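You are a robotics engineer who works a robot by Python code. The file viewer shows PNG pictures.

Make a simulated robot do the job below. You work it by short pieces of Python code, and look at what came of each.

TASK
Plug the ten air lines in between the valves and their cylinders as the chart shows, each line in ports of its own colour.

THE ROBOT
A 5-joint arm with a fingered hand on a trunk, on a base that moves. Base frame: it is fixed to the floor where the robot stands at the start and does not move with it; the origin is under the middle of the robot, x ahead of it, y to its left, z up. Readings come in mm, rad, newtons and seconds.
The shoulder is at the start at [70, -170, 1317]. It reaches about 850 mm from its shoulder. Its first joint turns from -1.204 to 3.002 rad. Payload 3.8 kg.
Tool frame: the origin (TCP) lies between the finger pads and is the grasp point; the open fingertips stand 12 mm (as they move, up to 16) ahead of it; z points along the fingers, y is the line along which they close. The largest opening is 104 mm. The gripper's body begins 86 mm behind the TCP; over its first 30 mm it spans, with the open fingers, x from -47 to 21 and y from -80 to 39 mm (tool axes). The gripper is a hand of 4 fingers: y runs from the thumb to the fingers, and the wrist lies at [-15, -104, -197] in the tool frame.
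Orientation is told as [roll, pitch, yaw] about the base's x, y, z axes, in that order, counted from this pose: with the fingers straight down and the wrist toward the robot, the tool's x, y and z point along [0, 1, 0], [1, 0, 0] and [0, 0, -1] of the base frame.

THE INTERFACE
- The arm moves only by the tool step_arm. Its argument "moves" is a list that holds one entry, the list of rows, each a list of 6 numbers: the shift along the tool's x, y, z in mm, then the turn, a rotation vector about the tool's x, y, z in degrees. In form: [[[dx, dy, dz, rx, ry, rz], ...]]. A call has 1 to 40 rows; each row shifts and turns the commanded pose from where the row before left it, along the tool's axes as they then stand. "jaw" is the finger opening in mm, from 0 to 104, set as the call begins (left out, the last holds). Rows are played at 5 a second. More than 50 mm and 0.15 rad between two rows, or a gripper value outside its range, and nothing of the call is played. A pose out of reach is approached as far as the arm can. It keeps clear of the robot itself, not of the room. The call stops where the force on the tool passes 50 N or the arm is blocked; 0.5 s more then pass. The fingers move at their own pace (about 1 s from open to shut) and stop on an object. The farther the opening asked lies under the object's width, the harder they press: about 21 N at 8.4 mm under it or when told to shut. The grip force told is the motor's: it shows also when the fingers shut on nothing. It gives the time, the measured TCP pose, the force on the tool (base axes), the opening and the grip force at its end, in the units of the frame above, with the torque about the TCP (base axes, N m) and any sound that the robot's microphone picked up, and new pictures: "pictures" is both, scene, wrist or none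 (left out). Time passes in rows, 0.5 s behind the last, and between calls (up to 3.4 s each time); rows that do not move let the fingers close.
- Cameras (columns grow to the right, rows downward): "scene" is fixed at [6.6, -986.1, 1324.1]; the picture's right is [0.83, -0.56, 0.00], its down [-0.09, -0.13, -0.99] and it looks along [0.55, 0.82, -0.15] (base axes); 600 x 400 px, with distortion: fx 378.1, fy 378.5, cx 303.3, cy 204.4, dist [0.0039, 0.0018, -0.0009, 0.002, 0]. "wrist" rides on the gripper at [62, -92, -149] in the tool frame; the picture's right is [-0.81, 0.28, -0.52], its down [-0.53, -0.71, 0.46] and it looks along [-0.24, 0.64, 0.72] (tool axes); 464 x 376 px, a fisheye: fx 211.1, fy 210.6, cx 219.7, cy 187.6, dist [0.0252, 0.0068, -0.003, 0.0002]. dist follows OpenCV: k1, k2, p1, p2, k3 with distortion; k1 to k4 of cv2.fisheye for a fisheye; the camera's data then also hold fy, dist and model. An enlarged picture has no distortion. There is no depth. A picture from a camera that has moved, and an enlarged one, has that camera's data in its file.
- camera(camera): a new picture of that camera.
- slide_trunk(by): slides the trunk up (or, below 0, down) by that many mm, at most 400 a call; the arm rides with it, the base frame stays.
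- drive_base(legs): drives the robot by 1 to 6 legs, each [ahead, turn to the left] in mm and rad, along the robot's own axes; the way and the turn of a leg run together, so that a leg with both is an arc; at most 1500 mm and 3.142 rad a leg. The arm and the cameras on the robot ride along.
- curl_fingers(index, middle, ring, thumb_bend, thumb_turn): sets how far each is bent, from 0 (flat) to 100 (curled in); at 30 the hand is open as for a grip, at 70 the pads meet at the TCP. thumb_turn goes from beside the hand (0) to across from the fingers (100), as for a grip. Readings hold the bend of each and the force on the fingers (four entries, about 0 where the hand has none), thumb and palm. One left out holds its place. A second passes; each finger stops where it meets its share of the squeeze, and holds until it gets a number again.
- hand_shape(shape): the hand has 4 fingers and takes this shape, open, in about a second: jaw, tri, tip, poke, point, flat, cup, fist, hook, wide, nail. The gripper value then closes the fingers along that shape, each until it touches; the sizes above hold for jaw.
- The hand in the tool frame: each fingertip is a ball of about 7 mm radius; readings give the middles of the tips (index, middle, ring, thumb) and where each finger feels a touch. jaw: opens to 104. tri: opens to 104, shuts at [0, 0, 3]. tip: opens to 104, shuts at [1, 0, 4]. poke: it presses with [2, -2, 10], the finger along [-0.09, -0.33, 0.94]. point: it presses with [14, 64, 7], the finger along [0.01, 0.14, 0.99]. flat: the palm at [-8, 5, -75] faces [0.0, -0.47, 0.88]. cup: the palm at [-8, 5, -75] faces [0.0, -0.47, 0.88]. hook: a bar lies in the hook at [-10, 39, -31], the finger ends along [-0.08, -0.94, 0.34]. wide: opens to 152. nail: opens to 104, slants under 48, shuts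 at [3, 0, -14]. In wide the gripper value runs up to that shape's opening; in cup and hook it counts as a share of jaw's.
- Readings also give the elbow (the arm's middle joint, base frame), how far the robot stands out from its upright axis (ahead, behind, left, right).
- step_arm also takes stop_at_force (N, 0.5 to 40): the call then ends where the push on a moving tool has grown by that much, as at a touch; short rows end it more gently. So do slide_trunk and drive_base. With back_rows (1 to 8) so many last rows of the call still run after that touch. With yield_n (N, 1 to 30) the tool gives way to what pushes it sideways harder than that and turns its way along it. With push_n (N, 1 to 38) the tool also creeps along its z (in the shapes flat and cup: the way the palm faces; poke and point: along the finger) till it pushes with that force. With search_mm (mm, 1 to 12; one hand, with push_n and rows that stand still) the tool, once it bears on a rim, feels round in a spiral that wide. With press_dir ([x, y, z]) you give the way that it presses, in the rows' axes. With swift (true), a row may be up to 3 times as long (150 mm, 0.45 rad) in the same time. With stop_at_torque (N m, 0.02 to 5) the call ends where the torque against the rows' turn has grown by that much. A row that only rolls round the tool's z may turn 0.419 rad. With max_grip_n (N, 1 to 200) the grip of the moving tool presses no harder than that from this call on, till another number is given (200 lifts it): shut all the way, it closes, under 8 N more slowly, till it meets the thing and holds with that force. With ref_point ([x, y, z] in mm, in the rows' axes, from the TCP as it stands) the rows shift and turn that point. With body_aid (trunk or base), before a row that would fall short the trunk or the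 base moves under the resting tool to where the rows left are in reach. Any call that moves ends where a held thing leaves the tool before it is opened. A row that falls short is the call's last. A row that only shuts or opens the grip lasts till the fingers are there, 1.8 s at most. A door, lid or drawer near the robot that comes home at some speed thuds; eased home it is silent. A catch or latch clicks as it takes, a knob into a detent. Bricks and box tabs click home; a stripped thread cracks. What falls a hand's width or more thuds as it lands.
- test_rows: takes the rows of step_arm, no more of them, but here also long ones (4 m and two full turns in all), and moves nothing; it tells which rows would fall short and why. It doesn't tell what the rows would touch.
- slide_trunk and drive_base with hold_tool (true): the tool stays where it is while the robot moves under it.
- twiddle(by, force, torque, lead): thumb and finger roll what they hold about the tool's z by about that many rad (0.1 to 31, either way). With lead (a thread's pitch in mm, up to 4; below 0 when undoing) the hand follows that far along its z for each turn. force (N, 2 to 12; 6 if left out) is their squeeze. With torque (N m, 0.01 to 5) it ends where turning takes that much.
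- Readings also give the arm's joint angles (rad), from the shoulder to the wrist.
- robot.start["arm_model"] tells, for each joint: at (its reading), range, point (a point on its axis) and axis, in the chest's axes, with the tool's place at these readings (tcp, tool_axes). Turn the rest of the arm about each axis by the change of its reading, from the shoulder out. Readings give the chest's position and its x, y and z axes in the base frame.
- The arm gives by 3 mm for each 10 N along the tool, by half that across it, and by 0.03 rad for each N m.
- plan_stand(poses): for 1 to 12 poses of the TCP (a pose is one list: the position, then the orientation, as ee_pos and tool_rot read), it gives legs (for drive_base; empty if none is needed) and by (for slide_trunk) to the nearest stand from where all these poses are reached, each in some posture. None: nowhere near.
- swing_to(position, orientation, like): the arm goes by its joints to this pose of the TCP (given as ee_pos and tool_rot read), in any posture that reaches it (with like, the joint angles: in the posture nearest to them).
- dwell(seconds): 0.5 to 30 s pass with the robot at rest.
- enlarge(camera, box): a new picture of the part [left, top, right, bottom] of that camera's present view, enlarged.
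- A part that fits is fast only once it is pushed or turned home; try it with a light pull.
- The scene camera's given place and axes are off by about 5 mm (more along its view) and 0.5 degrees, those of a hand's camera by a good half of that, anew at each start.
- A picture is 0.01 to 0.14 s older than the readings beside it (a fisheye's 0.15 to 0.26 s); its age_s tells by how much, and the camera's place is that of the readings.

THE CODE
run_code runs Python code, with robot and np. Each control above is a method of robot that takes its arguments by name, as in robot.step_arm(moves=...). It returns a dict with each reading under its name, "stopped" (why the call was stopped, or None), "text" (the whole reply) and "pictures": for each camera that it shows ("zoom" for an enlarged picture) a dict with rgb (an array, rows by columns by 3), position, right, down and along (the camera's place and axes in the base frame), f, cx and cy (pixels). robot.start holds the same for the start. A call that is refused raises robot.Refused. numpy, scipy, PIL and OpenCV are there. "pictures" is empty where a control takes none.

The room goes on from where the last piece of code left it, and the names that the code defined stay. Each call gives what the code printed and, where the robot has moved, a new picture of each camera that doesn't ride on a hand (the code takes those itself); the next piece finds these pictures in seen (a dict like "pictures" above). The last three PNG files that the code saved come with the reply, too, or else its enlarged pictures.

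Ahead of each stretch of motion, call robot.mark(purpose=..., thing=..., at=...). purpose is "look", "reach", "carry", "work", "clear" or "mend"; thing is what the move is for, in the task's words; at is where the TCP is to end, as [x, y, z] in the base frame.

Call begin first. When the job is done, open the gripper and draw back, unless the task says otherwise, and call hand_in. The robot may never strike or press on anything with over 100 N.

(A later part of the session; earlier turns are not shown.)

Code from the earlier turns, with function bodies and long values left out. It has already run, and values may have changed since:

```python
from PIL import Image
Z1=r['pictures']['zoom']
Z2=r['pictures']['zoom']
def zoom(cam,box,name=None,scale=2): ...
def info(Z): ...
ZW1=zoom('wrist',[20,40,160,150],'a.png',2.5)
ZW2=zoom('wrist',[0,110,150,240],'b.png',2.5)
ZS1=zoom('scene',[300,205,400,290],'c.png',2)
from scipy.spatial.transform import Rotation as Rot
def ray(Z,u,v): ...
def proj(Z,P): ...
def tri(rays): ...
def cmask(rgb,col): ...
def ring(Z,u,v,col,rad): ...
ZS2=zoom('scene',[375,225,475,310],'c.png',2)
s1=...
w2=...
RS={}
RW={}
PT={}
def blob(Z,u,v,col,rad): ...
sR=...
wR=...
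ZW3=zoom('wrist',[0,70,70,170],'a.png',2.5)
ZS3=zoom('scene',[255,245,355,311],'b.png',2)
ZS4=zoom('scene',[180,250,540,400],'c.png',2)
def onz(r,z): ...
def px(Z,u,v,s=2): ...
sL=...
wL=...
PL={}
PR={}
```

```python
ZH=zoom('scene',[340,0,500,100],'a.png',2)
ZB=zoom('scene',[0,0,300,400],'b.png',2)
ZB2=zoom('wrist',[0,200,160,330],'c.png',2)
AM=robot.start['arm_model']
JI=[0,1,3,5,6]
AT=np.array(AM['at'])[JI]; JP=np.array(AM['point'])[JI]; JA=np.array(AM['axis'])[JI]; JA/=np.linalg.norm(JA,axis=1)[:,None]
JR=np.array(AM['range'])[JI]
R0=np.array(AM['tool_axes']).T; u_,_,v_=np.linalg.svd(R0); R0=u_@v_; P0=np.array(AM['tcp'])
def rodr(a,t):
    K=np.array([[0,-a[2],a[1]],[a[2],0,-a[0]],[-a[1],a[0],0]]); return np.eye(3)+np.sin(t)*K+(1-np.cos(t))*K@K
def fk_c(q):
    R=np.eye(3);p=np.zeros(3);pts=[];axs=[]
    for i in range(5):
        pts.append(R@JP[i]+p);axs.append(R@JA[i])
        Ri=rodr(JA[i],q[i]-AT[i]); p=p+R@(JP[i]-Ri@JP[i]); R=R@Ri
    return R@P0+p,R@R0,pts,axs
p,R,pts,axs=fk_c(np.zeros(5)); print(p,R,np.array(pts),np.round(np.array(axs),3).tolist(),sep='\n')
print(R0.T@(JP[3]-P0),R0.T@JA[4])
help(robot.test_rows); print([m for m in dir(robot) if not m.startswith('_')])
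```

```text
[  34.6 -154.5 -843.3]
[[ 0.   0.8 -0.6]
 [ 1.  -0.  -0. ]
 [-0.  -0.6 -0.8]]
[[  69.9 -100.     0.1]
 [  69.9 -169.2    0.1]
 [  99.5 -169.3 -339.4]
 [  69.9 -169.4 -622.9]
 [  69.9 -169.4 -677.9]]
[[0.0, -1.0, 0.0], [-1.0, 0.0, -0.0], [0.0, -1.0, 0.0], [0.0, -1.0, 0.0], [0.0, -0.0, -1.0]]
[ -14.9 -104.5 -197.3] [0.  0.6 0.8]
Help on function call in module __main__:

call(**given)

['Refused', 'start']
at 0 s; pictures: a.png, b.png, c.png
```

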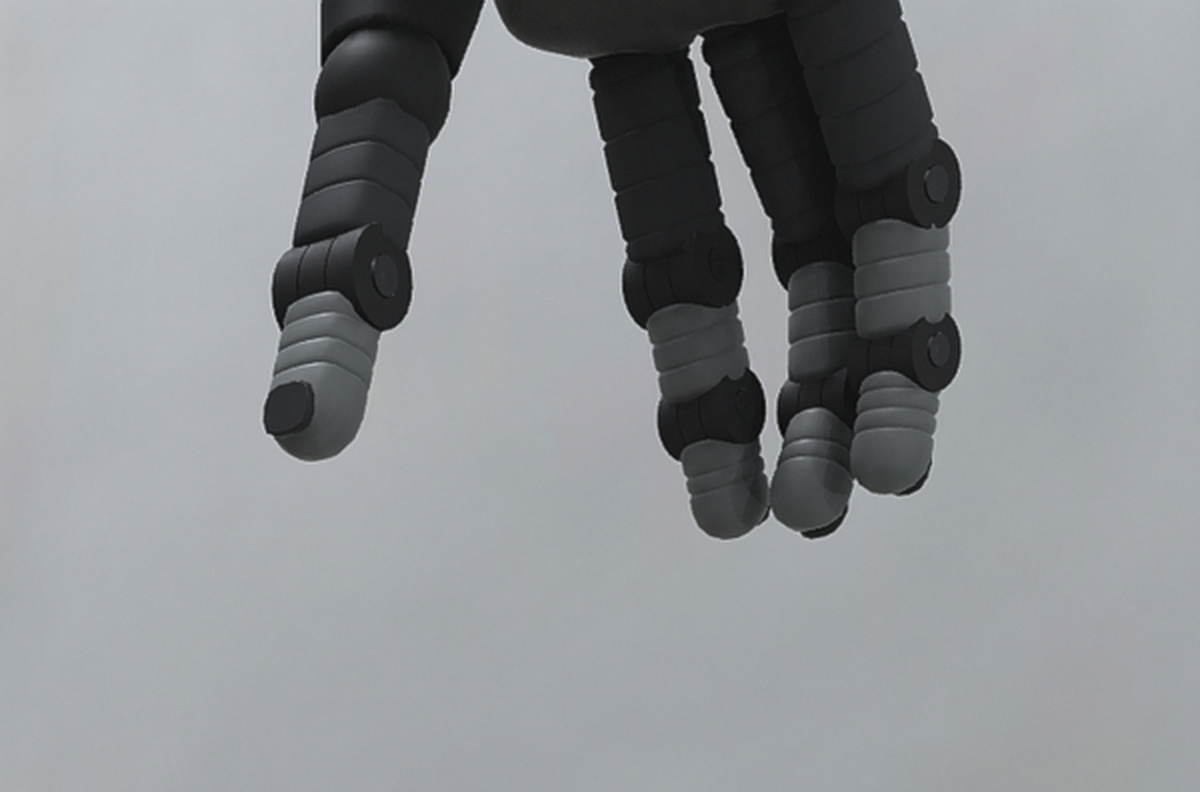

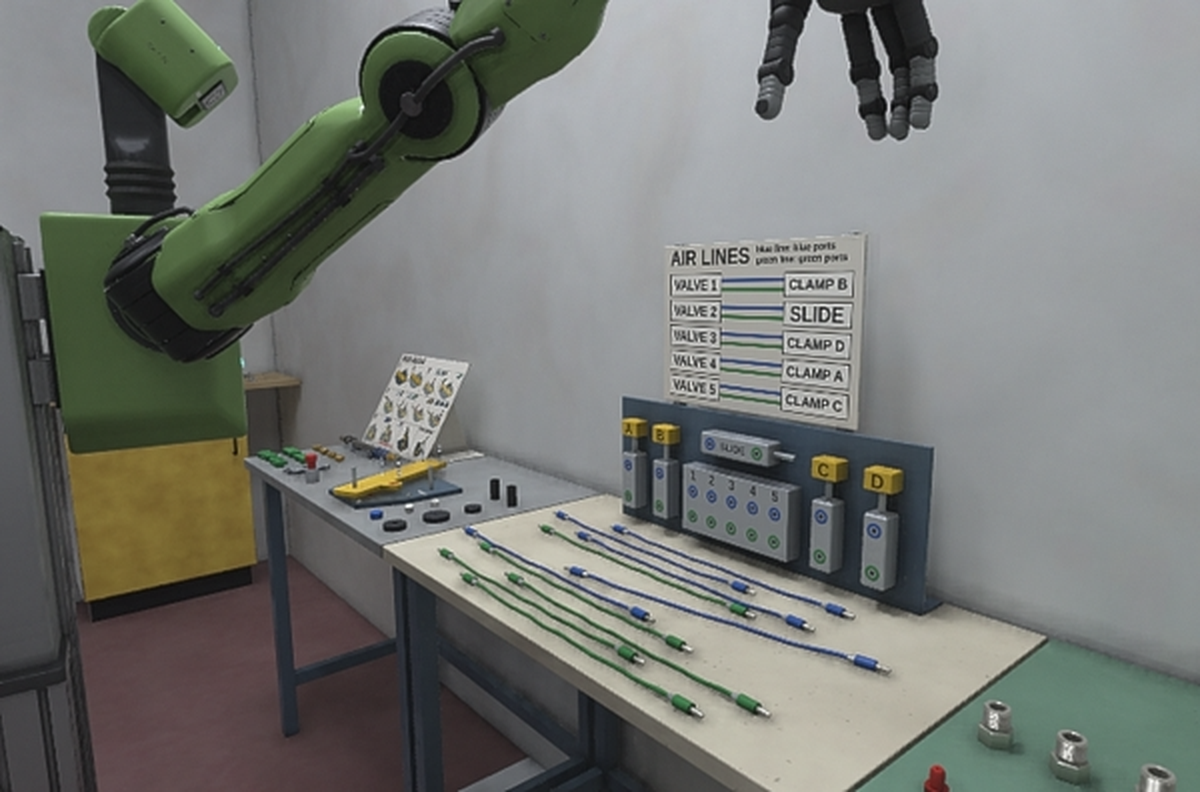

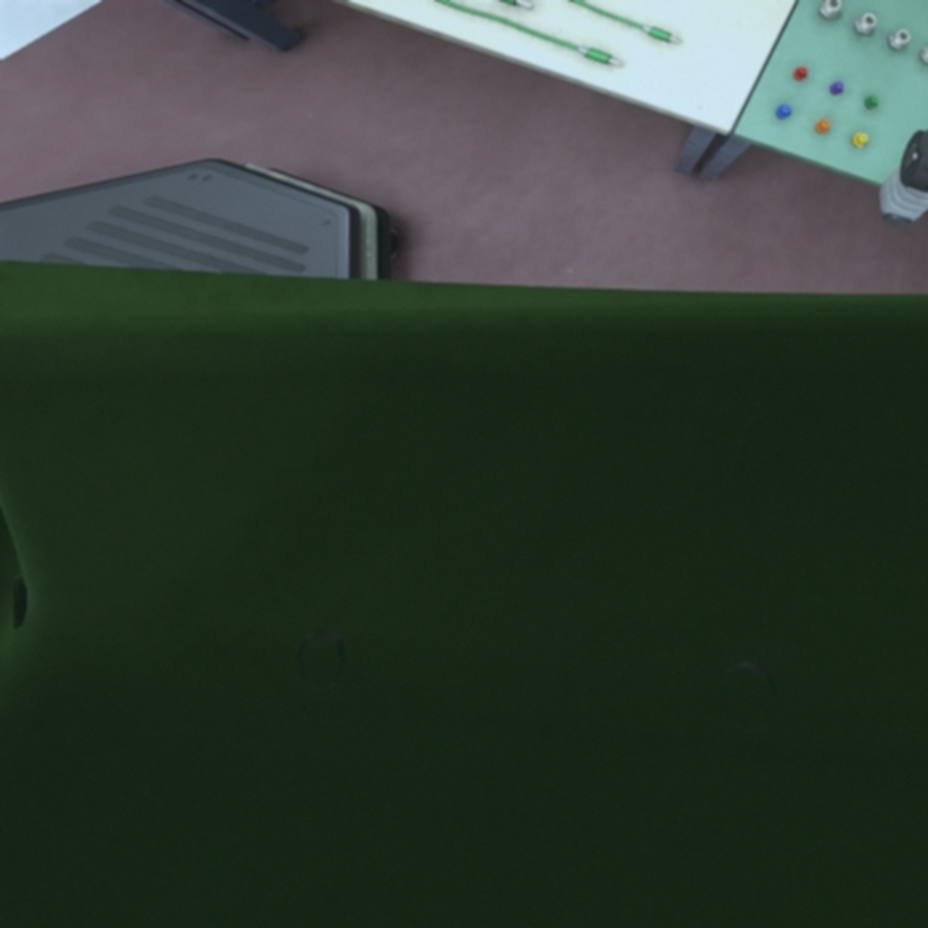

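```python
robot.mark(purpose='reach',thing='air line plug',at=[429.5,-627.2,1437.7])
r=robot.hand_shape(shape='tip'); print(r['text'])
ZH=zoom('scene',[340,0,500,100],'a.png',2)
r2=robot.camera(camera='wrist'); Image.fromarray(r2['pictures']['wrist']['rgb']).resize((928,752),Image.LANCZOS).save('w.png')
print(onz(px(ZB2,215,160),250),onz(px(ZB2,352,205),250),onz(px(ZB2,385,215),150))
print(onz(px(ZB2,290,45),0),onz(px(ZB2,688,170),0))
```

```text
clock: 0.9
ee_pos: [429.4, -627.3, 1437.7]
tool_rot: [0.0, -0.001, 0.0]
contact_force: [0.5, 1.0, -0.4]
torque: [-0.03, -0.02, 0.01]
gripper_width: 103.3
grasp_force: 0.1
shape: tip
bend: [31.0, 90.0, 92.0, 30.0, 97.0]
finger forces: [0.0, 0.0, 0.1, 0.1, 0.1, 0.0]
fingertips: [[-0.6, 58.2, 3.1], [-9.8, -4.4, -42.6], [-24.7, -7.5, -50.4], [0.0, -59.2, 1.8]]
joint angles: [2.217, 0.874, 0.0, 0.354, 0.0, -1.925, -0.874]
elbow: [225.6, -426.3, 1473.4]
trunk travel left (down, up): [-770.0, 170.0]
robot x, y, heading: [3.8, 2.6, 0.003]
stands out: [496.0, 272.0, 309.0, 694.0]
chest position: [-0.2, -0.7, 1316.6]
chest axes: [[1.0, 0.0, 0.0], [0.0, 1.0, 0.0003], [0.0, -0.0003, 1.0]]
[250.  95. 250.] [ 254.3 -103.5  250. ] [ 250.6 -123.6  150. ]
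[453.8 321.9   0. ] [ 544.7 -558.2    0. ]
at 1 s; pictures: scene, a.png, w.png
```

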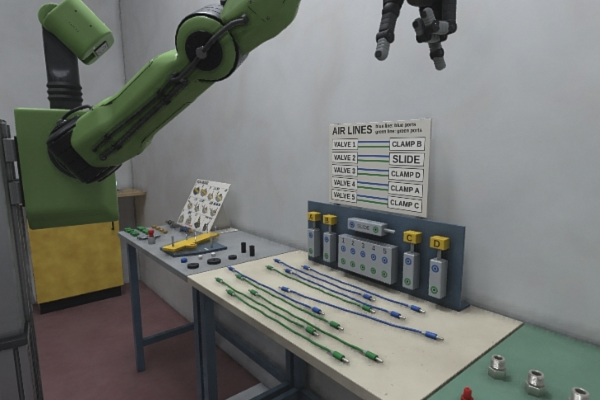

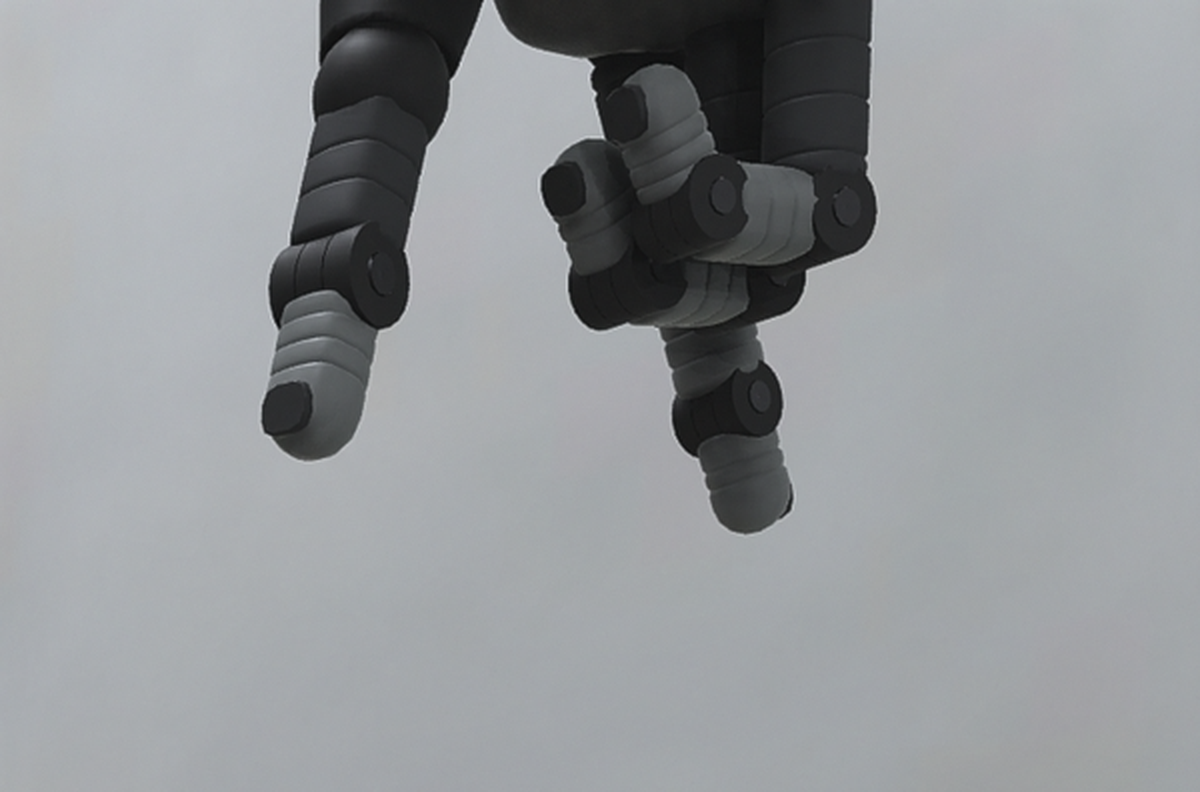

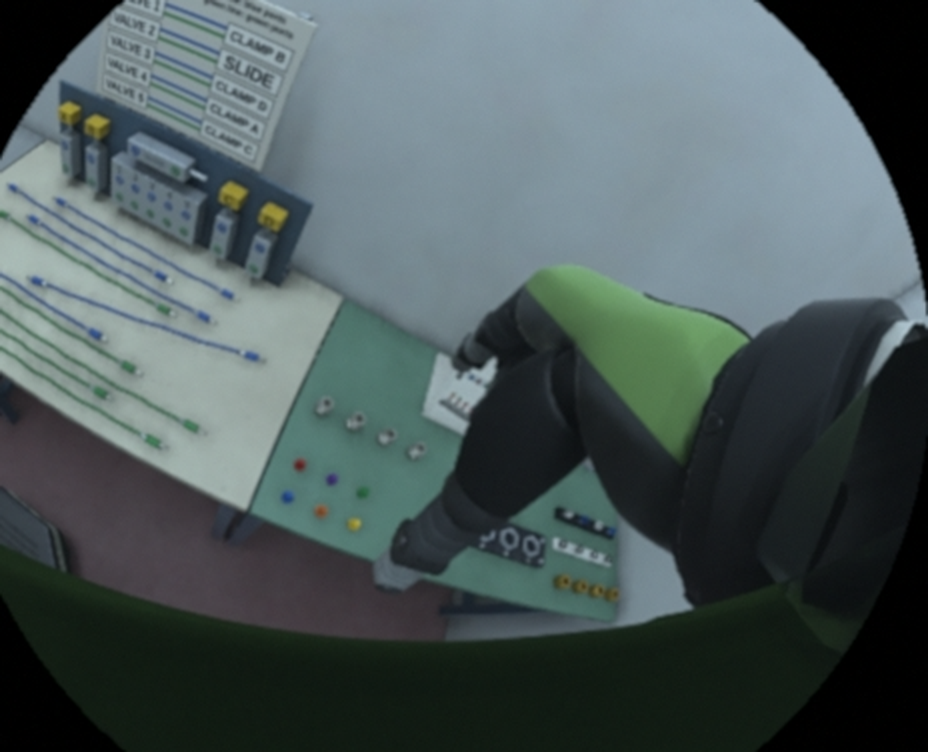

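```python
def rotm(rpy): return Rot.from_euler('xyz',rpy).as_matrix()@np.array([[0,1,0],[1,0,0],[0,0,-1.]])
def pose(r): return np.array(r['ee_pos'],float),rotm(r['tool_rot'])
p,R=pose(r)
def on_tool_x(rr,x):
    o,d=rr; o=R.T@(o-p); d=R.T@d; return o+d*(x-o[0])/d[0]
for n,(u,v,x) in {'thumbtip':(315,415,0),'idxtip':(748,490,-0.6),'midtip':(585,180,-9.8),'ringtip':(660,105,-24.7),'midDIP':(620,280,-11),'midPIP':(765,280,-14),'ringDIP':(690,205,-27),'ringPIP':(825,208,-33),'thIP':(340,275,0),'thMP':(382,90,3),'idxDIP':(727,410,1)}.items(): print(n,on_tool_x(px(ZH,u,v),x))
SH=np.array([69.9,-169.2,0.1]); E1=np.array([29.6,0,-339.5]); E2=np.array([-29.6,0,-283.5]); WT=R0.T@(JP[3]-P0); AX=R0.T@JA[4]
RZ=fk_c(np.zeros(5))[1]
def Ry_(q): c,s=np.cos(q),np.sin(q); return np.array([[c,0,-s],[0,1,0],[s,0,c]])
def Rx_(q): c,s=np.cos(q),np.sin(q); return np.array([[1,0,0],[0,c,s],[0,-s,c]])
def Rz(q): c,s=np.cos(q),np.sin(q); return np.array([[c,-s,0],[s,c,0],[0,0,1]])
L1_,L2_=np.linalg.norm(E1),np.linalg.norm(E2); OFF=np.arctan2(29.6,339.5)+np.arctan2(29.6,283.5)
def wrap(a): return (a+np.pi)%(2*np.pi)-np.pi
def ik_c(p,R,br=0):
    w=p+R@WT-SH; d=np.linalg.norm(w); c=(d*d-L1_**2-L2_**2)/(2*L1_*L2_)
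    if abs(c)>1: return None
    q3=np.arccos(c)+OFF; ww=E1+Ry_(q3)@E2
    s=w[1]/ww[2]
    if abs(s)>1: return None
    q1=np.arcsin(s)
    if br: q1=np.pi-q1
    v=Rx_(q1)@ww; q0=wrap(np.arctan2(w[2],w[0])-np.arctan2(v[2],v[0]))
    Rf=Ry_(q0)@Rx_(q1)@Ry_(q3); M=Rf.T@R@RZ.T; a=M@np.array([0,0,-1.])
    g=np.arcsin(a[1]); q5=np.arctan2(a[0],-a[2]); M2=Ry_(q5).T@M; q6=-np.arctan2(M2[1,0]-M2[0,1],M2[0,0]+M2[1,1])
    return np.array([q0,q1,q3,q5,q6]),g
np.set_printoptions(precision=2,suppress=True,linewidth=170)
print(ik_c(P0,R0),AT)
qq=np.array([.5,.3,1.2,-.8,1.0]); print(ik_c(*fk_c(qq)[:2]))
A_=np.array([PT[k] for k in ['Ab','Bb','1b','2b','3b','4b','5b','Cb','Db','1g','2g','3g','4g','5g']]); print(np.degrees(np.arctan(-np.polyfit(A_[:,1],A_[:,0],1)[0])))
```

```text
thumbtip [  0.  -61.4   0.5]
idxtip [-0.6 52.7 -0.1]
midtip [ -9.8  -8.1 -43. ]
ringtip [-24.7  -7.8 -51.2]
midDIP [-11.    0.8 -27.7]
midPIP [-14.   36.6 -32.4]
ringDIP [-27.   -1.7 -35.8]
ringPIP [-33.   26.6 -38.4]
thIP [  0.  -56.5 -22.4]
thMP [  3.  -44.9 -54.3]
idxDIP [  1.   47.4 -14.2]
(array([ 2.22,  0.87,  0.35, -1.93, -0.87]), np.float64(-0.000507614262548469)) [ 2.22  0.87  0.35 -1.93 -0.87]
(array([ 0.5,  0.3,  1.2, -0.8,  1. ]), np.float64(0.0002454200030975324))
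6.370216277692102
at 1 s; pictures: none, as the robot has not moved
```

```python
PSI=np.radians(6.4); NN=np.array([np.cos(PSI),np.sin(PSI),0]); LL=np.array([-np.sin(PSI),np.cos(PSI),0]); UZ=np.array([0,0,1.]); O3=np.array([864.5,-73.5,0])
def uwz(P): d=np.asarray(P)-O3; return np.array([d@LL,-d@NN,d[2]])
def xyz(u,w,z): return O3+u*LL-w*NN+z*UZ
def grasp_R(e,opt,t,roll=0):
    # e plug direction (to the stem), opt +1: stem on tool +x side, -1: on -x side ; t tilt (rad); roll about e
    e=e/np.linalg.norm(e); up=UZ-e*(e@UZ); up/=np.linalg.norm(up); up=rodr(e,roll)@up
    z=np.sin(t)*e-np.cos(t)*up; x=opt*(np.cos(t)*e+np.sin(t)*up); return np.stack([x,np.cross(z,x),z],1)
def ikv(p,R,B):
    # vectorised: p(...,3), R(...,3,3) in base frame, B=(bx,by,th,zs) arrays
    bx,by,th,zs=B; c,s=np.cos(th),np.sin(th)
    def loc(v): return np.stack(np.broadcast_arrays(c*v[...,0]+s*v[...,1],-s*v[...,0]+c*v[...,1],v[...,2]),-1)
    W=p+R@WT; W=np.stack(np.broadcast_arrays(W[...,0]-bx,W[...,1]-by,W[...,2]-zs),-1); w=loc(W)-SH; a=loc(R@AX); xt=loc(R[...,:,0])
    d=np.linalg.norm(w,axis=-1); cc=(d*d-L1_**2-L2_**2)/(2*L1_*L2_); q3=np.arccos(np.clip(cc,-1,1))+OFF
    wx=E1[0]+np.cos(q3)*E2[0]-np.sin(q3)*E2[2]; wz=E1[2]+np.sin(q3)*E2[0]+np.cos(q3)*E2[2]
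    ss=w[...,1]/wz; q1=np.arcsin(np.clip(ss,-1,1)); q0=wrap(np.arctan2(w[...,2],w[...,0])-np.arctan2(wz*np.cos(q1),wx))
    def inv(v):
        x=np.cos(q0)*v[...,0]+np.sin(q0)*v[...,2]; z=-np.sin(q0)*v[...,0]+np.cos(q0)*v[...,2]; y=v[...,1]
        y,z=np.cos(q1)*y-np.sin(q1)*z,np.sin(q1)*y+np.cos(q1)*z
        return np.cos(q3)*x+np.sin(q3)*z,y,-np.sin(q3)*x+np.cos(q3)*z
    ax,ay,az=inv(a); g=np.arcsin(np.clip(ay,-1,1)); q5=np.arctan2(ax,-az)
    xx,xy,xz=inv(xt); xx=np.cos(q5)*xx+np.sin(q5)*xz; q6=np.arctan2(xx,xy)
    ez=zs+(np.sin(q0)*E1[0]+np.cos(q0)*np.cos(q1)*E1[2])
    ok=(cc<0.97)&(abs(ss)<0.97)&(q0>-1.05)&(q0<2.8)&(q1>-0.34)&(q3<2.4)&(abs(q5)<1.93)&(abs(q6)<2.9)&(ez>960)
    return np.stack([q0,q1,q3,q5,q6],-1),g,ok,ez
print(ikv(*fk_c(qq)[:2],(0,0,0,0)))
picks=[]
for k in PL:
    e=PL[k]-PR[k]; e/=np.linalg.norm(e)
    picks.append((k+'l',PL[k],e,1)); picks.append((k+'r',PR[k],-e,-1))
TR={1:np.radians(np.arange(20,36.1,1)),-1:np.radians(np.arange(34,52.1,1))}
ZS=np.arange(1100,1461,20.); TH=np.radians(np.arange(-40,81,10.))
def feas(P,e,opt,bx,by,rolls=(0,)):
    out=np.zeros((len(TH),len(ZS)),bool)
    for ro in rolls:
        Rs=np.array([grasp_R(e,opt,t,ro) for t in TR[opt]]); ps=P-Rs[:,:,2]*4
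        q,g,ok,ez=ikv(ps[None,None],Rs[None,None],(bx,by,TH[:,None,None],ZS[None,:,None]))
        out|=((g[...,1:]*g[...,:-1]<=0)&ok[...,1:]).any(-1)
    return out
for bu,bw in [(0,620),(80,620),(160,620),(240,620),(80,700),(160,700),(240,700)]:
    b=xyz(bu,bw,0); print('base',bu,bw,b)
    F={n:feas(P,e,o,b[0],b[1]) for n,P,e,o in picks}
    for i,th in enumerate(TH): print('  ',int(round(np.degrees(th))),' '.join(n[1:] for n in F if F[n][i].any()))
```

```text
(array([ 0.5,  0.3,  1.2, -0.8,  1. ]), np.float64(6.52046140699661e-05), np.False_, np.float64(-270.4090677974903))
base 0 620 [ 248.36 -142.61    0.  ]
   -40 
   -30 
   -20 
   -10 
   0 
   10 5r
   20 1l 5r
   30 1l 5l
   40 1l 1r 3r 5l 8l
   50 1l 1r 3r 5l
   60 1l 1r 2r 3r 4r
   70 1l 1r 2r 3l 3r 4r
   80 1l 1r 2l 2r 3l 4l 4r
base 80 620 [239.45 -63.11   0.  ]
   -40 10r
   -30 
   -20 
   -10 5r
   0 5r
   10 1l 5r
   20 1l 3l
   30 1l 1r 3l 3r 8l
   40 1l 1r 3l 3r 4r 8l 10l
   50 1l 1r 2r 3l 3r 4r 5l
   60 1l 1r 2r 3l 4r
   70 1l 1r 2l 2r 3l
   80 1l 2l 2r 4l
base 160 620 [230.53  16.39   0.  ]
   -40 5r 8r 10r
   -30 5r 8r 10r
   -20 5r 8r 10r
   -10 5r 8r
   0 5r
   10 1l 3l 5r
   20 1l 1r 2l 3l 3r 4l
   30 1r 2l 3l 3r 4l 4r 8l 10l
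   40 1r 2l 2r 3l 4l 4r 5l 7l 8l 10l
   50 1r 2l 2r 3l 4l 5l
   60 1l 2l 2r 3l 4l
   70 2l 2r 4l
   80 2l
base 240 620 [221.61  95.89   0.  ]
   -40 5r 8r 9r 10r
   -30 8r 10r
   -20 5r 8r 10r
   -10 5r 8r
   0 3r 5r
   10 1r 2l 3r 4l 5r
   20 1r 2l 3r 4l 4r 5r 7l
   30 1r 2l 2r 4l 5l 6l 7l 8l
   40 1r 2l 2r 4l 7l 9l 10l
   50 2l 2r 3l 4l
   60 1l 2l 2r 4l
   70 2l
   80 
base 80 700 [159.94 -72.03   0.  ]
   -40 
   -30 
   -20 
   -10 
   0 5r
   10 1l 5r 8r
   20 1l 3l 4l 5r 8l
   30 1l 1r 3l 3r 4l 5r 8l 10l
   40 1r 3l 3r 4l 4r 8l 10l
   50 1r 2l 2r 3l 3r 4l 4r 5l
   60 1r 2l 2r 3l 3r 4l 4r
   70 1r 2l 2r 3l 3r 4l 4r
   80 1l 1r 2l 2r 3l 3r 4l 4r
base 160 700 [151.03   7.47   0.  ]
   -40 
   -30 5r
   -20 5r
   -10 5r 8r
   0 5r 8r
   10 1l 3l 5r
   20 1r 2l 3l 3r 4l 5r
   30 1r 2l 3r 4l 4r 5r 7l 10l
   40 1r 2l 2r 3r 4l 4r 5l 7l 8l 10l
   50 1r 2l 2r 3r 4l 4r 5l
   60 1r 2l 2r 3l 3r 4l 4r
   70 1l 1r 2l 2r 3l 4l
   80 1l 1r 2l 2r 4l
base 240 700 [142.11  86.98   0.  ]
   -40 5r 8r 10r
   -30 5r 8r 10r
   -20 5r 8r 10r
   -10 5r 8r 10r
   0 1l 5r 8r
   10 1r 2l 3r 4l 5r 7r
   20 1r 2l 3r 4l 4r 5r 7l
   30 1r 2l 2r 3r 4r 5r 6l 6r 7l 9l
   40 1r 2l 2r 3r 4r 5l 5r 6l 7l 8l 9l 10l
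   50 1r 2r 4r 5l
   60 1l 1r 2r 3l 4l
   70 1l 1r 2l 2r
   80 2l 2r
at 1 s; pictures: none, as the robot has not moved
```

```python
TR={1:np.radians(np.arange(22,36.1,2)),-1:np.radians(np.arange(34,52.1,2))}
ZS=np.arange(1060,1461,20.); TH=np.radians(np.arange(-30,111,10.))
def feas(P,e,opt,bx,by,tol=np.radians(3)):
    Rs=np.array([grasp_R(e,opt,t) for t in TR[opt]]); ps=P-Rs[:,:,2]*4
    W=ps+Rs@WT; clear=(-(W-O3)@NN>70)
    q,g,ok,ez=ikv(ps[None,None],Rs[None,None],(bx,by,TH[:,None,None],ZS[None,:,None]))
    return ((abs(g)<tol)&ok&clear).any(-1)
for bu,bw in [(-80,640),(0,640),(80,640),(160,680),(0,740),(120,740),(240,740),(360,760)]:
    b=xyz(bu,bw,0); print('base',bu,bw,b)
    F={n+('A' if o>0 else 'B'):feas(P,e,o,b[0],b[1]) for n,P,e,_ in picks for o in (1,-1)}
    for i,th in enumerate(TH):
        s=' '.join(n[1:] for n in F if F[n][i].any())
        if s: print('  ',int(round(np.degrees(th))),s)
    print('   missing',[n for n,_,_,_ in picks if not (F[n+'A'].any() or F[n+'B'].any())])
```

```text
base -80 640 [ 237.41 -224.34    0.  ]
   30 5lA 5rB
   40 1lA 5lA 5rA
   50 1lA 1rB 3rB 5lA
   60 1lA 1rB 3rB 5lA
   70 1lA 1rB 2rB 3rB 4rB
   80 1lA 1rB 2lA 2rB 3lA 3rB 4rB
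   90 1lA 1rB 2lA 2rB 3lA 3rB 4lA 4rB
   100 1lA 2lA 3lA 3rB 4lA 4rB
   110 1lA 2lA 3lA 4lA 6lA 6rB 7lA 7lB 9lB 10lB
   missing ['L7r', 'L8l', 'L8r', 'L9r', 'L10r']
base 0 640 [ 228.49 -144.84    0.  ]
   10 5rB
   20 1lA 5rB
   30 1lA 3lA 5lA
   40 1lA 1rB 3lA 3rB 5lA 8lA
   50 1lA 1rB 3lA 3rB 4rB 5lA
   60 1lA 1rB 2rB 3lA 3rB 4rB 5lA
   70 1lA 1rB 2lA 2rB 3lA 3rB 4rB
   80 1lA 1rB 2lA 2rB 3lA 3rB 4lA 4rB
   90 1lA 1rB 2lA 2rB 3lA 3rB 4lA 4rB
   100 1rB 2lA 3rB 4lA 4rB 6lA 6lB 7lB 9lB
   110 1rB 2lA 3rB 4lA 4rB 6lA 6lB 6rB 7lB 9lB
   missing ['L7r', 'L8r', 'L9r', 'L10l', 'L10r']
base 80 640 [219.57 -65.34   0.  ]
   -30 5rB
   -20 5rB
   -10 5rB
   0 5rB
   10 1lA 5rB
   20 1lA 3lA 5rB
   30 1lA 1rB 3lA 3rB 4lA 8lA
   40 1lA 1rB 3lA 3rB 4lA 4rB 8lA 10lA
   50 1lA 1rB 2lA 2rB 3lA 3rB 4rB 5lA 10lA
   60 1lA 1rB 2lA 2rB 3lA 3rB 4rB
   70 1lA 1rB 2lA 2rB 3lA 4lA 4rB
   80 1lA 1rB 2lA 2rB 3lA 4lA
   90 1rB 2lA 2rB 4lA 7lB
   100 1rB 2lA 6lA
   110 1rB 2lA 4rB 6lA 6lB
   missing ['L6r', 'L7r', 'L8r', 'L9l', 'L9r', 'L10r']
base 160 680 [170.9   9.7   0. ]
   -30 5rB 8rB 10rB
   -20 5rB 8rB 10rB
   -10 5rB 8rB 10rB
   0 5rB 8rB
   10 1lA 3lA 5rB
   20 1lA 1rB 2lA 3lA 3rB 4lA 5rB
   30 1rB 2lA 3lA 3rB 4lA 4rB 5rB 7lA 8lA 10lA
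   40 1rB 2lA 2rB 3lA 3rB 4lA 4rB 5lA 7lA 8lA 9lA 10lA
   50 1rB 2lA 2rB 3lA 3rB 4lA 4rB 5lA
   60 1rB 2lA 2rB 3lA 4lA 4rB
   70 1lA 1rB 2lA 2rB 3lA 4lA
   80 1lA 1rB 2lA 2rB 4lA
   90 1rB 2lA 2rB 6lB
   100 2rB 6lB
   110 2rB 6lB
   missing ['L6r', 'L7r', 'L9r']
base 0 740 [ 129.11 -155.99    0.  ]
   10 5rB
   20 1lA 3lA 5lA 5rB
   30 1lA 3lA 5rB 6rA 8lA 8rA
   40 1lA 1rB 3lA 3rB 5rB 6rA 8lA 10lA
   50 1lA 1rB 2lA 2rB 3lA 3rB 4lA 4rB
   60 1lA 1rB 2lA 2rB 3lA 3rB 4lA 4rB 5lA 7rB
   70 1rB 2lA 2rB 3lA 3rB 4lA 4rB 5lA 6rB 7rB
   80 1rB 2lA 2rB 3lA 3rB 4lA 4rB 6rB
   90 1lA 1rB 2lA 2rB 3lA 3rB 4lA 4rB 6lA 6rB 7lA
   100 1lA 2lA 3lA 3rB 4lA 6lA 6rB 7lA 9lA
   110 1lA 2lA 3rB 4lA 6lA 6lB 7lA 7lB 7rB 9lA 9lB 10lB
   missing ['L9r', 'L10r']
base 120 740 [115.74 -36.73   0.  ]
   -20 5rB
   -10 5rB
   0 5rB 8rB
   10 1lA 3lA 5rB 8rB 10rB
   20 1lA 2lA 3lA 4lA 5rB 8lA 10lA 10rA
   30 1rB 2lA 3lA 3rB 4lA 4rB 5rB 6rA 7lA 7rA 7rB 8lA 10lA
   40 1rB 2lA 2rB 3lA 3rB 4lA 4rB 5rB 6rA 7lA 7rB 8lA 9lA 10lA
   50 1rB 2lA 2rB 3rB 4lA 4rB 5lA 6rB 7lA 7rB 8lA
   60 1rB 2lA 2rB 3rB 4lA 4rB 5lA 6rB
   70 1lA 1rB 2lA 2rB 3lA 3rB 4lA 4rB 6rB
   80 1lA 1rB 2lA 2rB 3lA 3rB 4lA 4rB 6lA
   90 1lA 2lA 2rB 3rB 4lA 4rB 6lA 7lB
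   100 2lA 3rB 4rB 6lA 6lB
   110 2lA 3rB 4rB 6lB 6rB 7lB
   missing ['L9r']
base 240 740 [102.36  82.52   0.  ]
   -30 5rB 8rB 10rB
   -20 5rB 8rB 10rB
   -10 5rB 8rB 10rB
   0 3lA 5rB 8rB 10rB
   10 1rB 2lA 3rB 4lA 5rB 7lA 7rB 8rA 8rB 9rB
   20 1rB 2lA 3rB 4lA 4rB 5rB 6lA 7lA 7rB 9lA
   30 1rB 2lA 2rB 3rB 4rB 5rB 6lA 6rA 6rB 7lA 8lA 9lA
   40 1rB 2rB 3rB 4rB 5lA 5rB 6lA 6rB 7lA 8lA 9lA 10lA
   50 1rB 2rB 3rB 4rB 5lA 5rB 6lA 7lA
   60 1lA 1rB 2rB 3lA 3rB 4lA 4rB 6lA
   70 1lA 1rB 2lA 2rB 3lA 3rB 4lA 4rB 6lA
   80 1lA 2lA 2rB
   90 2lA 2rB 6lB
   100 2rB
   110 6lB
   missing []
base 360 760 [ 69.11 199.54   0.  ]
   -30 8rB 9rB 10rB
   -20 7rB 8rB 9rB 10rB
   -10 3rB 7rB 8rB 9rB 10rB
   0 2lA 3rB 4rB 7rB 8rB 9rB 10rB
   10 1rB 2rB 3rB 4rB 6lA 6rB 7rB 8rB 9rB 10rA 10rB
   20 1rB 2rB 3rB 4rB 6lA 6rB 7rA 7rB 8rA 8rB 10lA
   30 1rB 2rB 3rB 4rB 6rB 8lA 8rB 10lA
   40 2rB 3rB 4rB 5lA 6lA 7lA 8lA 9lA 10lA
   50 2rB 3lA 3rB 4lA 4rB 5lA 6lA 7lA
   60 1lA 2rB 3lA 3rB 4lA 4rB 5lA 6lA
   70 1lA 2lA 2rB
   80 1lA 2lA
   missing ['L5r']
at 1 s; pictures: none, as the robot has not moved
```

```python
PU={'A':265.5,'B':177.5,'1':90,'2':45,'3':0,'4':-45,'5':-90,'C':-177.5,'D':-265.5}
PORT={}
for k,u in PU.items():
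    PORT[k+'g']=(u,917.); PORT[k+'b']=(u,964. if k.isdigit() else 980.5)
PORT['Sb']=(50.5,1057.2); PORT['Sg']=(-51.5,1057.2)
for k in PORT: print(k,uwz(PT[k]),end='; ')
print()
def ins_feas(k,opt,t,bx,by,th):
    ro=np.radians(np.arange(-110,111,3.)); Rs=np.array([grasp_R(NN,opt,t,x) for x in ro]); res=[]
    okk=np.ones(len(ZS),bool)
    for w in (15,50):
        ps=xyz(PORT[k][0],w,PORT[k][1])-Rs[:,:,2]*4
        q,g,ok,ez=ikv(ps[None],Rs[None],(bx,by,th,ZS[:,None]))
        W=ps+Rs@WT
        m=(g[:,1:]*g[:,:-1]<=0)&ok[:,1:]&(W[1:,2]>PORT[k][1]+40)
        okk&=m.any(1)
        if w==15: rr=[np.degrees(ro[1:][m[i]][0]) if m[i].any() else None for i in range(len(ZS))]
    return [(int(ZS[i]),int(rr[i])) for i in range(len(ZS)) if okk[i]]
TH=np.radians(np.arange(10,51,5.)); best=[]
for bu in range(160,401,40):
  for bw in range(700,841,20):
    b=xyz(bu,bw,0)
    F={n:feas(P,e,o,b[0],b[1])|feas(P,e,-o,b[0],b[1]) for n,P,e,o in picks}
    for i,th in enumerate(TH):
        c=sum(F[n][i].any() for n in F)
        if c>=12:
            far=len(ins_feas('Dg',-1,np.radians(42),b[0],b[1],th)),len(ins_feas('Dg',1,np.radians(30),b[0],b[1],th)),len(ins_feas('Ag',1,np.radians(30),b[0],b[1],th))
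            best.append((c,bu,bw,round(np.degrees(th)),far,[n[1:] for n in F if not F[n][i].any()]))
best.sort(key=lambda x:-x[0])
for x in best[:30]: print(x)
```

```text
Ag [267.7   -2.06 916.96]; Ab [265.3   -0.23 981.11]; Bg [177.69  -0.85 917.37]; Bb [177.81  -0.15 980.77]; 1g [ 90.79  -0.39 917.33]; 1b [ 89.83   0.66 964.34]; 2g [ 45.73  -0.61 917.15]; 2b [ 44.94   0.33 964.09]; 3g [  0.39  -0.57 917.  ]; 3b [ -0.33   0.47 964.03]; 4g [-45.05  -0.31 917.01]; 4b [-45.38   0.28 963.85]; 5g [-90.27  -0.17 916.86]; 5b [-90.65   0.3  963.7 ]; Cg [-178.31    3.22  917.7 ]; Cb [-177.14    0.47  980.33]; Dg [-267.64    6.59  918.25]; Db [-265.49   -0.16  979.83]; Sb [  50.35    1.27 1057.37]; Sg [ -51.94    1.35 1057.13]; 
(np.int64(15), 160, 760, 45, (10, 10, 14), ['1l', '3l', '8r', '9r', '10r'])
(np.int64(15), 160, 780, 45, (10, 10, 14), ['1l', '3l', '8r', '9r', '10r'])
(np.int64(15), 160, 800, 45, (9, 9, 14), ['1l', '3l', '5l', '8r', '10r'])
(np.int64(14), 160, 740, 35, (16, 18, 13), ['1l', '3l', '5l', '8r', '9r', '10r'])
(np.int64(14), 160, 740, 40, (13, 12, 13), ['1l', '3l', '5l', '8r', '9r', '10r'])
(np.int64(14), 160, 760, 35, (14, 16, 13), ['1l', '3l', '5l', '8r', '9r', '10r'])
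(np.int64(14), 160, 760, 40, (13, 13, 14), ['1l', '3l', '5l', '8r', '9r', '10r'])
(np.int64(14), 160, 780, 40, (14, 14, 13), ['1l', '3l', '5l', '8r', '9r', '10r'])
(np.int64(14), 160, 800, 35, (12, 13, 12), ['1l', '3l', '5l', '8l', '8r', '10r'])
(np.int64(14), 160, 820, 35, (9, 10, 11), ['1l', '3l', '5l', '8l', '8r', '10r'])
(np.int64(14), 160, 820, 40, (11, 12, 12), ['1l', '3l', '5l', '8l', '8r', '10r'])
(np.int64(14), 160, 820, 45, (9, 9, 13), ['1l', '3l', '4l', '5l', '8r', '10r'])
(np.int64(14), 200, 700, 40, (13, 11, 11), ['1l', '3l', '7r', '8r', '9r', '10r'])
(np.int64(14), 200, 720, 40, (11, 11, 12), ['1l', '3l', '7r', '8r', '9r', '10r'])
(np.int64(14), 200, 720, 45, (9, 9, 11), ['1l', '3l', '7r', '8r', '9r', '10r'])
(np.int64(14), 200, 740, 45, (9, 9, 12), ['1l', '3l', '7r', '8r', '9r', '10r'])
(np.int64(14), 200, 760, 40, (11, 10, 13), ['1l', '3l', '7r', '8r', '9r', '10r'])
(np.int64(14), 200, 780, 30, (11, 12, 12), ['1l', '3l', '5l', '8l', '8r', '10r'])
(np.int64(13), 160, 720, 35, (17, 15, 12), ['1l', '3l', '5l', '7r', '8r', '9r', '10r'])
(np.int64(13), 160, 740, 45, (12, 11, 13), ['1l', '3l', '6l', '7r', '8r', '9r', '10r'])
(np.int64(13), 160, 780, 30, (11, 13, 11), ['1l', '2r', '3l', '5l', '8l', '8r', '10r'])
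(np.int64(13), 160, 780, 35, (13, 15, 12), ['1l', '3l', '5l', '8l', '8r', '9r', '10r'])
(np.int64(13), 160, 780, 50, (8, 9, 13), ['1l', '3l', '7r', '8r', '9l', '9r', '10r'])
(np.int64(13), 160, 800, 30, (9, 11, 10), ['1l', '2r', '3l', '5l', '8l', '8r', '10r'])
(np.int64(13), 160, 800, 40, (12, 15, 13), ['1l', '3l', '5l', '8l', '8r', '9r', '10r'])
(np.int64(13), 160, 800, 50, (7, 8, 13), ['1l', '2l', '3l', '4l', '8r', '9r', '10r'])
(np.int64(13), 160, 820, 30, (8, 9, 10), ['1l', '2r', '3l', '5l', '6r', '8l', '10r'])
(np.int64(13), 160, 820, 50, (6, 6, 13), ['1l', '2l', '3l', '4l', '8r', '9r', '10r'])
(np.int64(13), 160, 840, 30, (6, 0, 10), ['1l', '2r', '3l', '5l', '6r', '8l', '10r'])
(np.int64(13), 160, 840, 35, (7, 3, 10), ['1l', '2r', '3l', '5l', '8l', '8r', '10r'])
at 1 s; pictures: none, as the robot has not moved
```

```python
from scipy.optimize import brentq
S={'r':r}
def Bof(r):
    c=r['chest position']; ax=np.array(r['chest axes']); return np.array([c[0],c[1],np.arctan2(ax[0][1],ax[0][0]),c[2]])
def qof(r): return np.array(r['joint angles'])[JI]
def fk(q,B):
    p,R,pts,_=fk_c(q); M=Rz(B[2]); o=np.array([B[0],B[1],B[3]]); return o+M@p,M@R
def ik(p,R,B):
    M=Rz(B[2]); o=np.array([B[0],B[1],B[3]]); return ik_c(M.T@(p-o),M.T@R)
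def hand_spheres(s):
    h=s/2
    L=[(0,h+7,4,7),(1,h+13,-12,8),(3,h/2+21,-24,8),(5,h/2+26,-36,9),(9,31,-58,9.5),(12,29,-80,11),
       (0,-h-7,3,7.5),(0,-h-16,-18,10),(1,-h/2-27,-35,10),(3,-h/3-35,-52,12),(3,-45,-80,18),
       (-10,-4,-43,7),(-11,4,-28,8),(-12,19,-30,8),(-14,32,-32,9),(-25,-7,-50,7),(-27,1,-36,8),(-30,15,-37,8),(-33,28,-38,9),(-35,29,-60,9.5),(-36,28,-85,11),
       (-30,0,-92,17),(-30,-30,-105,17),(5,0,-92,17),(-13,-40,-112,34),(-15,-70,-152,38),(-15,-104,-197,52),(62,-92,-149,24),(35,-90,-160,22)]
    return np.array(L,float)
ZT=855.
PLUGGED=[]
def clearance(p,R,s=17,skip=(),tips=True):
    H=hand_spheres(s); C=p+H[:,:3]@R.T; rad=H[:,3]; d=C-O3; u=d@LL; w=-d@NN; z=C[:,2]
    dz=np.maximum(z-1080,0); du=np.maximum(abs(u)-292,0); wall=np.minimum(np.where(w>0,np.sqrt(w**2+dz**2+du**2),np.sqrt(dz**2+du**2)),w+38)-rad
    tab=z-ZT-rad; tab[[0,6]]+=100
    if not tips: wall[[0,6]]+=100
    pl=np.full(len(H),99.)
    for k in PLUGGED:
        if k in skip: continue
        uu,zz=PORT[k]; pl=np.minimum(pl,np.sqrt((u-uu)**2+(z-zz)**2+np.maximum(w-32,0)**2)-8.5-rad)
    return float(wall.min()),float(tab.min()),float(pl.min())
def roots(f,xs):
    v=[f(x) for x in xs]; out=[]
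    for i in range(len(xs)-1):
        if v[i] is not None and v[i+1] is not None and v[i]*v[i+1]<=0 and abs(v[i]-v[i+1])<0.6:
            try: out.append(brentq(f,xs[i],xs[i+1],xtol=1e-5))
            except Exception: pass
    return out
QLO=np.array([-1.08,-0.36,0.35,-1.96,-2.95]); QHI=np.array([2.85,1.40,2.45,1.96,2.95])
def qok(q): return bool(np.all(q>QLO)&np.all(q<QHI))
PINCH=np.array([0,0,3.5])
def gof(p,R,B):
    x=ik(p,R,B); return None if x is None else x[1]
def pick_sol(P,e,opt,B,roll=0,tr=None):
    tr=tr or {1:(15,40),-1:(28,56)}[opt]
    def po(t): R=grasp_R(e,opt,t,roll); return P-R@PINCH,R
    out=[]
    for t in roots(lambda t:gof(*po(t),B),np.radians(np.linspace(tr[0],tr[1],8))):
        q=ik(*po(t),B)[0]
        if qok(q): out.append((t,q)+po(t))
    return out
def axis_sol(X,d,ct,et,B,near=None):
    # tool point ct at X, tool direction et along d ; roll free
    opt=1 if et[0]>0 else -1; t=np.arcsin(np.clip(et[2],-1,1)); e0=np.array([opt*np.cos(t),0,np.sin(t)])
    e0=np.array([et[0],0,et[2]]); e0/=np.linalg.norm(e0); t=np.arcsin(e0[2])
    C=Rot.align_vectors([e0],[et])[0].as_matrix()
    def po(ro): R=grasp_R(d,opt,t,ro)@C; return X-R@ct,R
    xs=np.radians(np.arange(-120,121,10.)) if near is None else near+np.radians(np.arange(-24,25,8.))
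    out=[]
    for ro in roots(lambda x:gof(*po(x),B),xs):
        q=ik(*po(ro),B)[0]; p,R=po(ro)
        if qok(q) and (p+R@WT)[2]>X[2]+20: out.append((ro,q,p,R))
    return out
def to_rows(p,R,poses):
    rows=[]
    for p2,R2 in poses:
        rows.append([float(x) for x in np.r_[R.T@(p2-p),np.degrees(Rot.from_matrix(R.T@R2).as_rotvec())]]); p,R=p2,R2
    return rows
P4=PR['L4'].copy(); e4=PR['L4']-PL['L4']; e4/=np.linalg.norm(e4); print(uwz(P4),e4)
for th in (30,35,40,45):
  b=xyz(190,770,0)
  for zs in range(1100,1400,25):
    B=np.array([b[0],b[1],np.radians(th),zs])
    for t,q,p,R in pick_sol(P4,e4,-1,B):
        et=R.T@e4; s=axis_sol(xyz(PORT['Cg'][0],16,917),NN,PINCH,et,B)
        print(th,zs,round(np.degrees(t)),q,np.round(clearance(p,R,26)),[(round(np.degrees(x[0])),x[1],np.round(clearance(x[2],x[3]))) for x in s])
```

```text
[-148.99  150.83  863.5 ] [ 0.11 -0.99  0.  ]
30 1100 50 [ 0.17  0.96  1.95 -1.74  0.13] [109.  10.  99.] [(-91, array([ 0.5 ,  0.82,  1.52, -1.49, -2.25]), array([ 9., 20., 99.]))]
30 1125 48 [ 0.13  0.95  1.92 -1.68  0.18] [109.  10.  99.] [(-89, array([ 0.49,  0.8 ,  1.48, -1.46, -2.2 ]), array([ 9., 22., 99.]))]
30 1150 47 [ 0.09  0.93  1.89 -1.63  0.22] [109.  10.  99.] [(-86, array([ 0.48,  0.77,  1.43, -1.43, -2.15]), array([ 9., 23., 99.]))]
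30 1175 45 [ 0.06  0.91  1.86 -1.56  0.26] [109.  11.  99.] [(-84, array([ 0.48,  0.75,  1.38, -1.4 , -2.1 ]), array([ 9., 25., 99.]))]
30 1200 43 [ 0.03  0.89  1.82 -1.5   0.3 ] [109.  11.  99.] [(-81, array([ 0.48,  0.72,  1.31, -1.36, -2.05]), array([ 9., 27., 99.]))]
30 1225 41 [ 0.01  0.87  1.77 -1.43  0.33] [109.  12.  99.] [(-78, array([ 0.49,  0.7 ,  1.24, -1.33, -2.01]), array([ 9., 29., 99.]))]
30 1250 38 [-0.01  0.84  1.72 -1.36  0.35] [109.  12.  99.] [(-76, array([ 0.51,  0.68,  1.16, -1.29, -1.98]), array([ 7., 30., 99.]))]
30 1275 36 [-0.02  0.82  1.67 -1.28  0.37] [109.  12.  99.] [(-74, array([ 0.53,  0.65,  1.07, -1.24, -1.95]), array([ 5., 32., 99.]))]
30 1300 34 [-0.03  0.79  1.6  -1.21  0.39] [109.  13.  99.] [(-71, array([ 0.56,  0.63,  0.97, -1.18, -1.92]), array([ 3., 34., 99.]))]
30 1325 32 [-0.03  0.76  1.53 -1.13  0.4 ] [109.  13.  99.] [(-69, array([ 0.61,  0.61,  0.84, -1.12, -1.9 ]), array([ 1., 36., 99.]))]
30 1350 30 [-0.02  0.73  1.46 -1.04  0.41] [109.  13.  99.] [(-66, array([ 0.67,  0.59,  0.68, -1.03, -1.89]), array([-1., 38., 99.]))]
30 1375 28 [-0.01  0.7   1.37 -0.96  0.41] [109.  14.  99.] [(-63, array([ 0.79,  0.57,  0.41, -0.89, -1.9 ]), array([-3., 41., 99.]))]
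35 1125 56 [-0.06  1.11  1.94 -1.71  0.34] [109.   8.  99.] [(-103, array([ 0.2 ,  0.99,  1.56, -1.36, -2.15]), array([ 9.,  5., 99.]))]
35 1150 54 [-0.09  1.08  1.91 -1.65  0.38] [109.   9.  99.] [(-99, array([ 0.22,  0.95,  1.52, -1.34, -2.09]), array([ 9., 11., 99.]))]
35 1175 51 [-0.11  1.05  1.88 -1.59  0.42] [109.   9.  99.] [(-95, array([ 0.24,  0.91,  1.46, -1.32, -2.04]), array([ 9., 16., 99.]))]
35 1200 48 [-0.13  1.03  1.84 -1.53  0.45] [109.  10.  99.] [(-91, array([ 0.26,  0.87,  1.4 , -1.3 , -2.  ]), array([ 9., 20., 99.]))]
35 1225 46 [-0.15  1.    1.79 -1.46  0.48] [109.  11.  99.] [(-87, array([ 0.29,  0.83,  1.33, -1.27, -1.96]), array([ 9., 23., 99.]))]
35 1250 43 [-0.16  0.96  1.74 -1.38  0.51] [109.  11.  99.] [(-84, array([ 0.32,  0.8 ,  1.25, -1.24, -1.92]), array([ 9., 25., 99.]))]
35 1275 41 [-0.16  0.93  1.69 -1.31  0.53] [109.  12.  99.] [(-81, array([ 0.35,  0.76,  1.16, -1.2 , -1.89]), array([ 9., 27., 99.]))]
35 1300 38 [-0.16  0.9   1.62 -1.23  0.54] [109.  12.  99.] [(-78, array([ 0.39,  0.73,  1.06, -1.16, -1.86]), array([ 6., 29., 99.]))]
35 1325 35 [-0.16  0.86  1.56 -1.14  0.55] [109.  13.  99.] [(-75, array([ 0.44,  0.7 ,  0.94, -1.1 , -1.83]), array([ 4., 31., 99.]))]
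35 1350 33 [-0.15  0.83  1.48 -1.06  0.56] [109.  13.  99.] [(-72, array([ 0.51,  0.67,  0.8 , -1.03, -1.82]), array([ 2., 34., 99.]))]
35 1375 30 [-0.13  0.79  1.4  -0.97  0.56] [109.  13.  99.] [(-69, array([ 0.6 ,  0.65,  0.6 , -0.94, -1.82]), array([-0., 36., 99.]))]
40 1200 55 [-0.31  1.15  1.84 -1.57  0.62] [109.   9.  99.] [(-102, array([-0.01,  1.04,  1.46, -1.22, -1.89]), array([ 9.,  7., 99.]))]
40 1225 52 [-0.32  1.11  1.79 -1.5   0.64] [109.   9.  99.] [(-97, array([ 0.04,  0.98,  1.39, -1.2 , -1.86]), array([ 9., 13., 99.]))]
40 1250 49 [-0.32  1.08  1.75 -1.42  0.67] [109.  10.  99.] [(-93, array([ 0.09,  0.93,  1.31, -1.18, -1.83]), array([ 9., 19., 99.]))]
40 1275 45 [-0.32  1.04  1.69 -1.34  0.69] [109.  11.  99.] [(-88, array([ 0.15,  0.88,  1.23, -1.15, -1.8 ]), array([ 9., 22., 99.]))]
40 1300 42 [-0.31  1.    1.64 -1.25  0.7 ] [109.  11.  99.] [(-85, array([ 0.21,  0.84,  1.13, -1.11, -1.77]), array([ 9., 24., 99.]))]
40 1325 39 [-0.3   0.96  1.57 -1.16  0.71] [109.  12.  99.] [(-81, array([ 0.27,  0.8 ,  1.01, -1.07, -1.76]), array([ 7., 27., 99.]))]
40 1350 36 [-0.29  0.92  1.5  -1.07  0.72] [109.  12.  99.] [(-78, array([ 0.34,  0.76,  0.87, -1.02, -1.74]), array([ 5., 29., 99.]))]
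40 1375 33 [-0.26  0.88  1.41 -0.98  0.71] [109.  13.  99.] [(-75, array([ 0.43,  0.73,  0.7 , -0.94, -1.74]), array([ 2., 32., 99.]))]
45 1250 55 [-0.48  1.16  1.74 -1.47  0.81] [109.   9.  99.] [(-101, array([-0.17,  1.07,  1.35, -1.11, -1.69]), array([ 9.,  8., 99.])), (-8, array([-0.57,  1.39,  0.75,  0.84,  0.1 ]), array([ 9., 59., 99.]))]
45 1275 51 [-0.48  1.12  1.69 -1.38  0.84] [109.  10.  99.] [(-96, array([-0.09,  1.  ,  1.27, -1.09, -1.68]), array([ 9., 14., 99.]))]
45 1300 47 [-0.46  1.08  1.63 -1.29  0.86] [109.  10.  99.] [(-92, array([-0.01,  0.94,  1.17, -1.06, -1.67]), array([ 9., 20., 99.]))]
45 1325 43 [-0.45  1.04  1.57 -1.19  0.87] [109.  11.  99.] [(-87, array([ 0.08,  0.89,  1.06, -1.03, -1.66]), array([ 9., 23., 99.]))]
45 1350 39 [-0.43  1.    1.5  -1.09  0.88] [109.  12.  99.] [(-84, array([ 0.17,  0.84,  0.93, -0.99, -1.65]), array([ 8., 25., 99.]))]
45 1375 36 [-0.4   0.95  1.42 -0.99  0.88] [109.  13.  99.] [(-80, array([ 0.27,  0.8 ,  0.76, -0.92, -1.65]), array([ 4., 28., 99.]))]
at 1 s; pictures: none, as the robot has not moved
```

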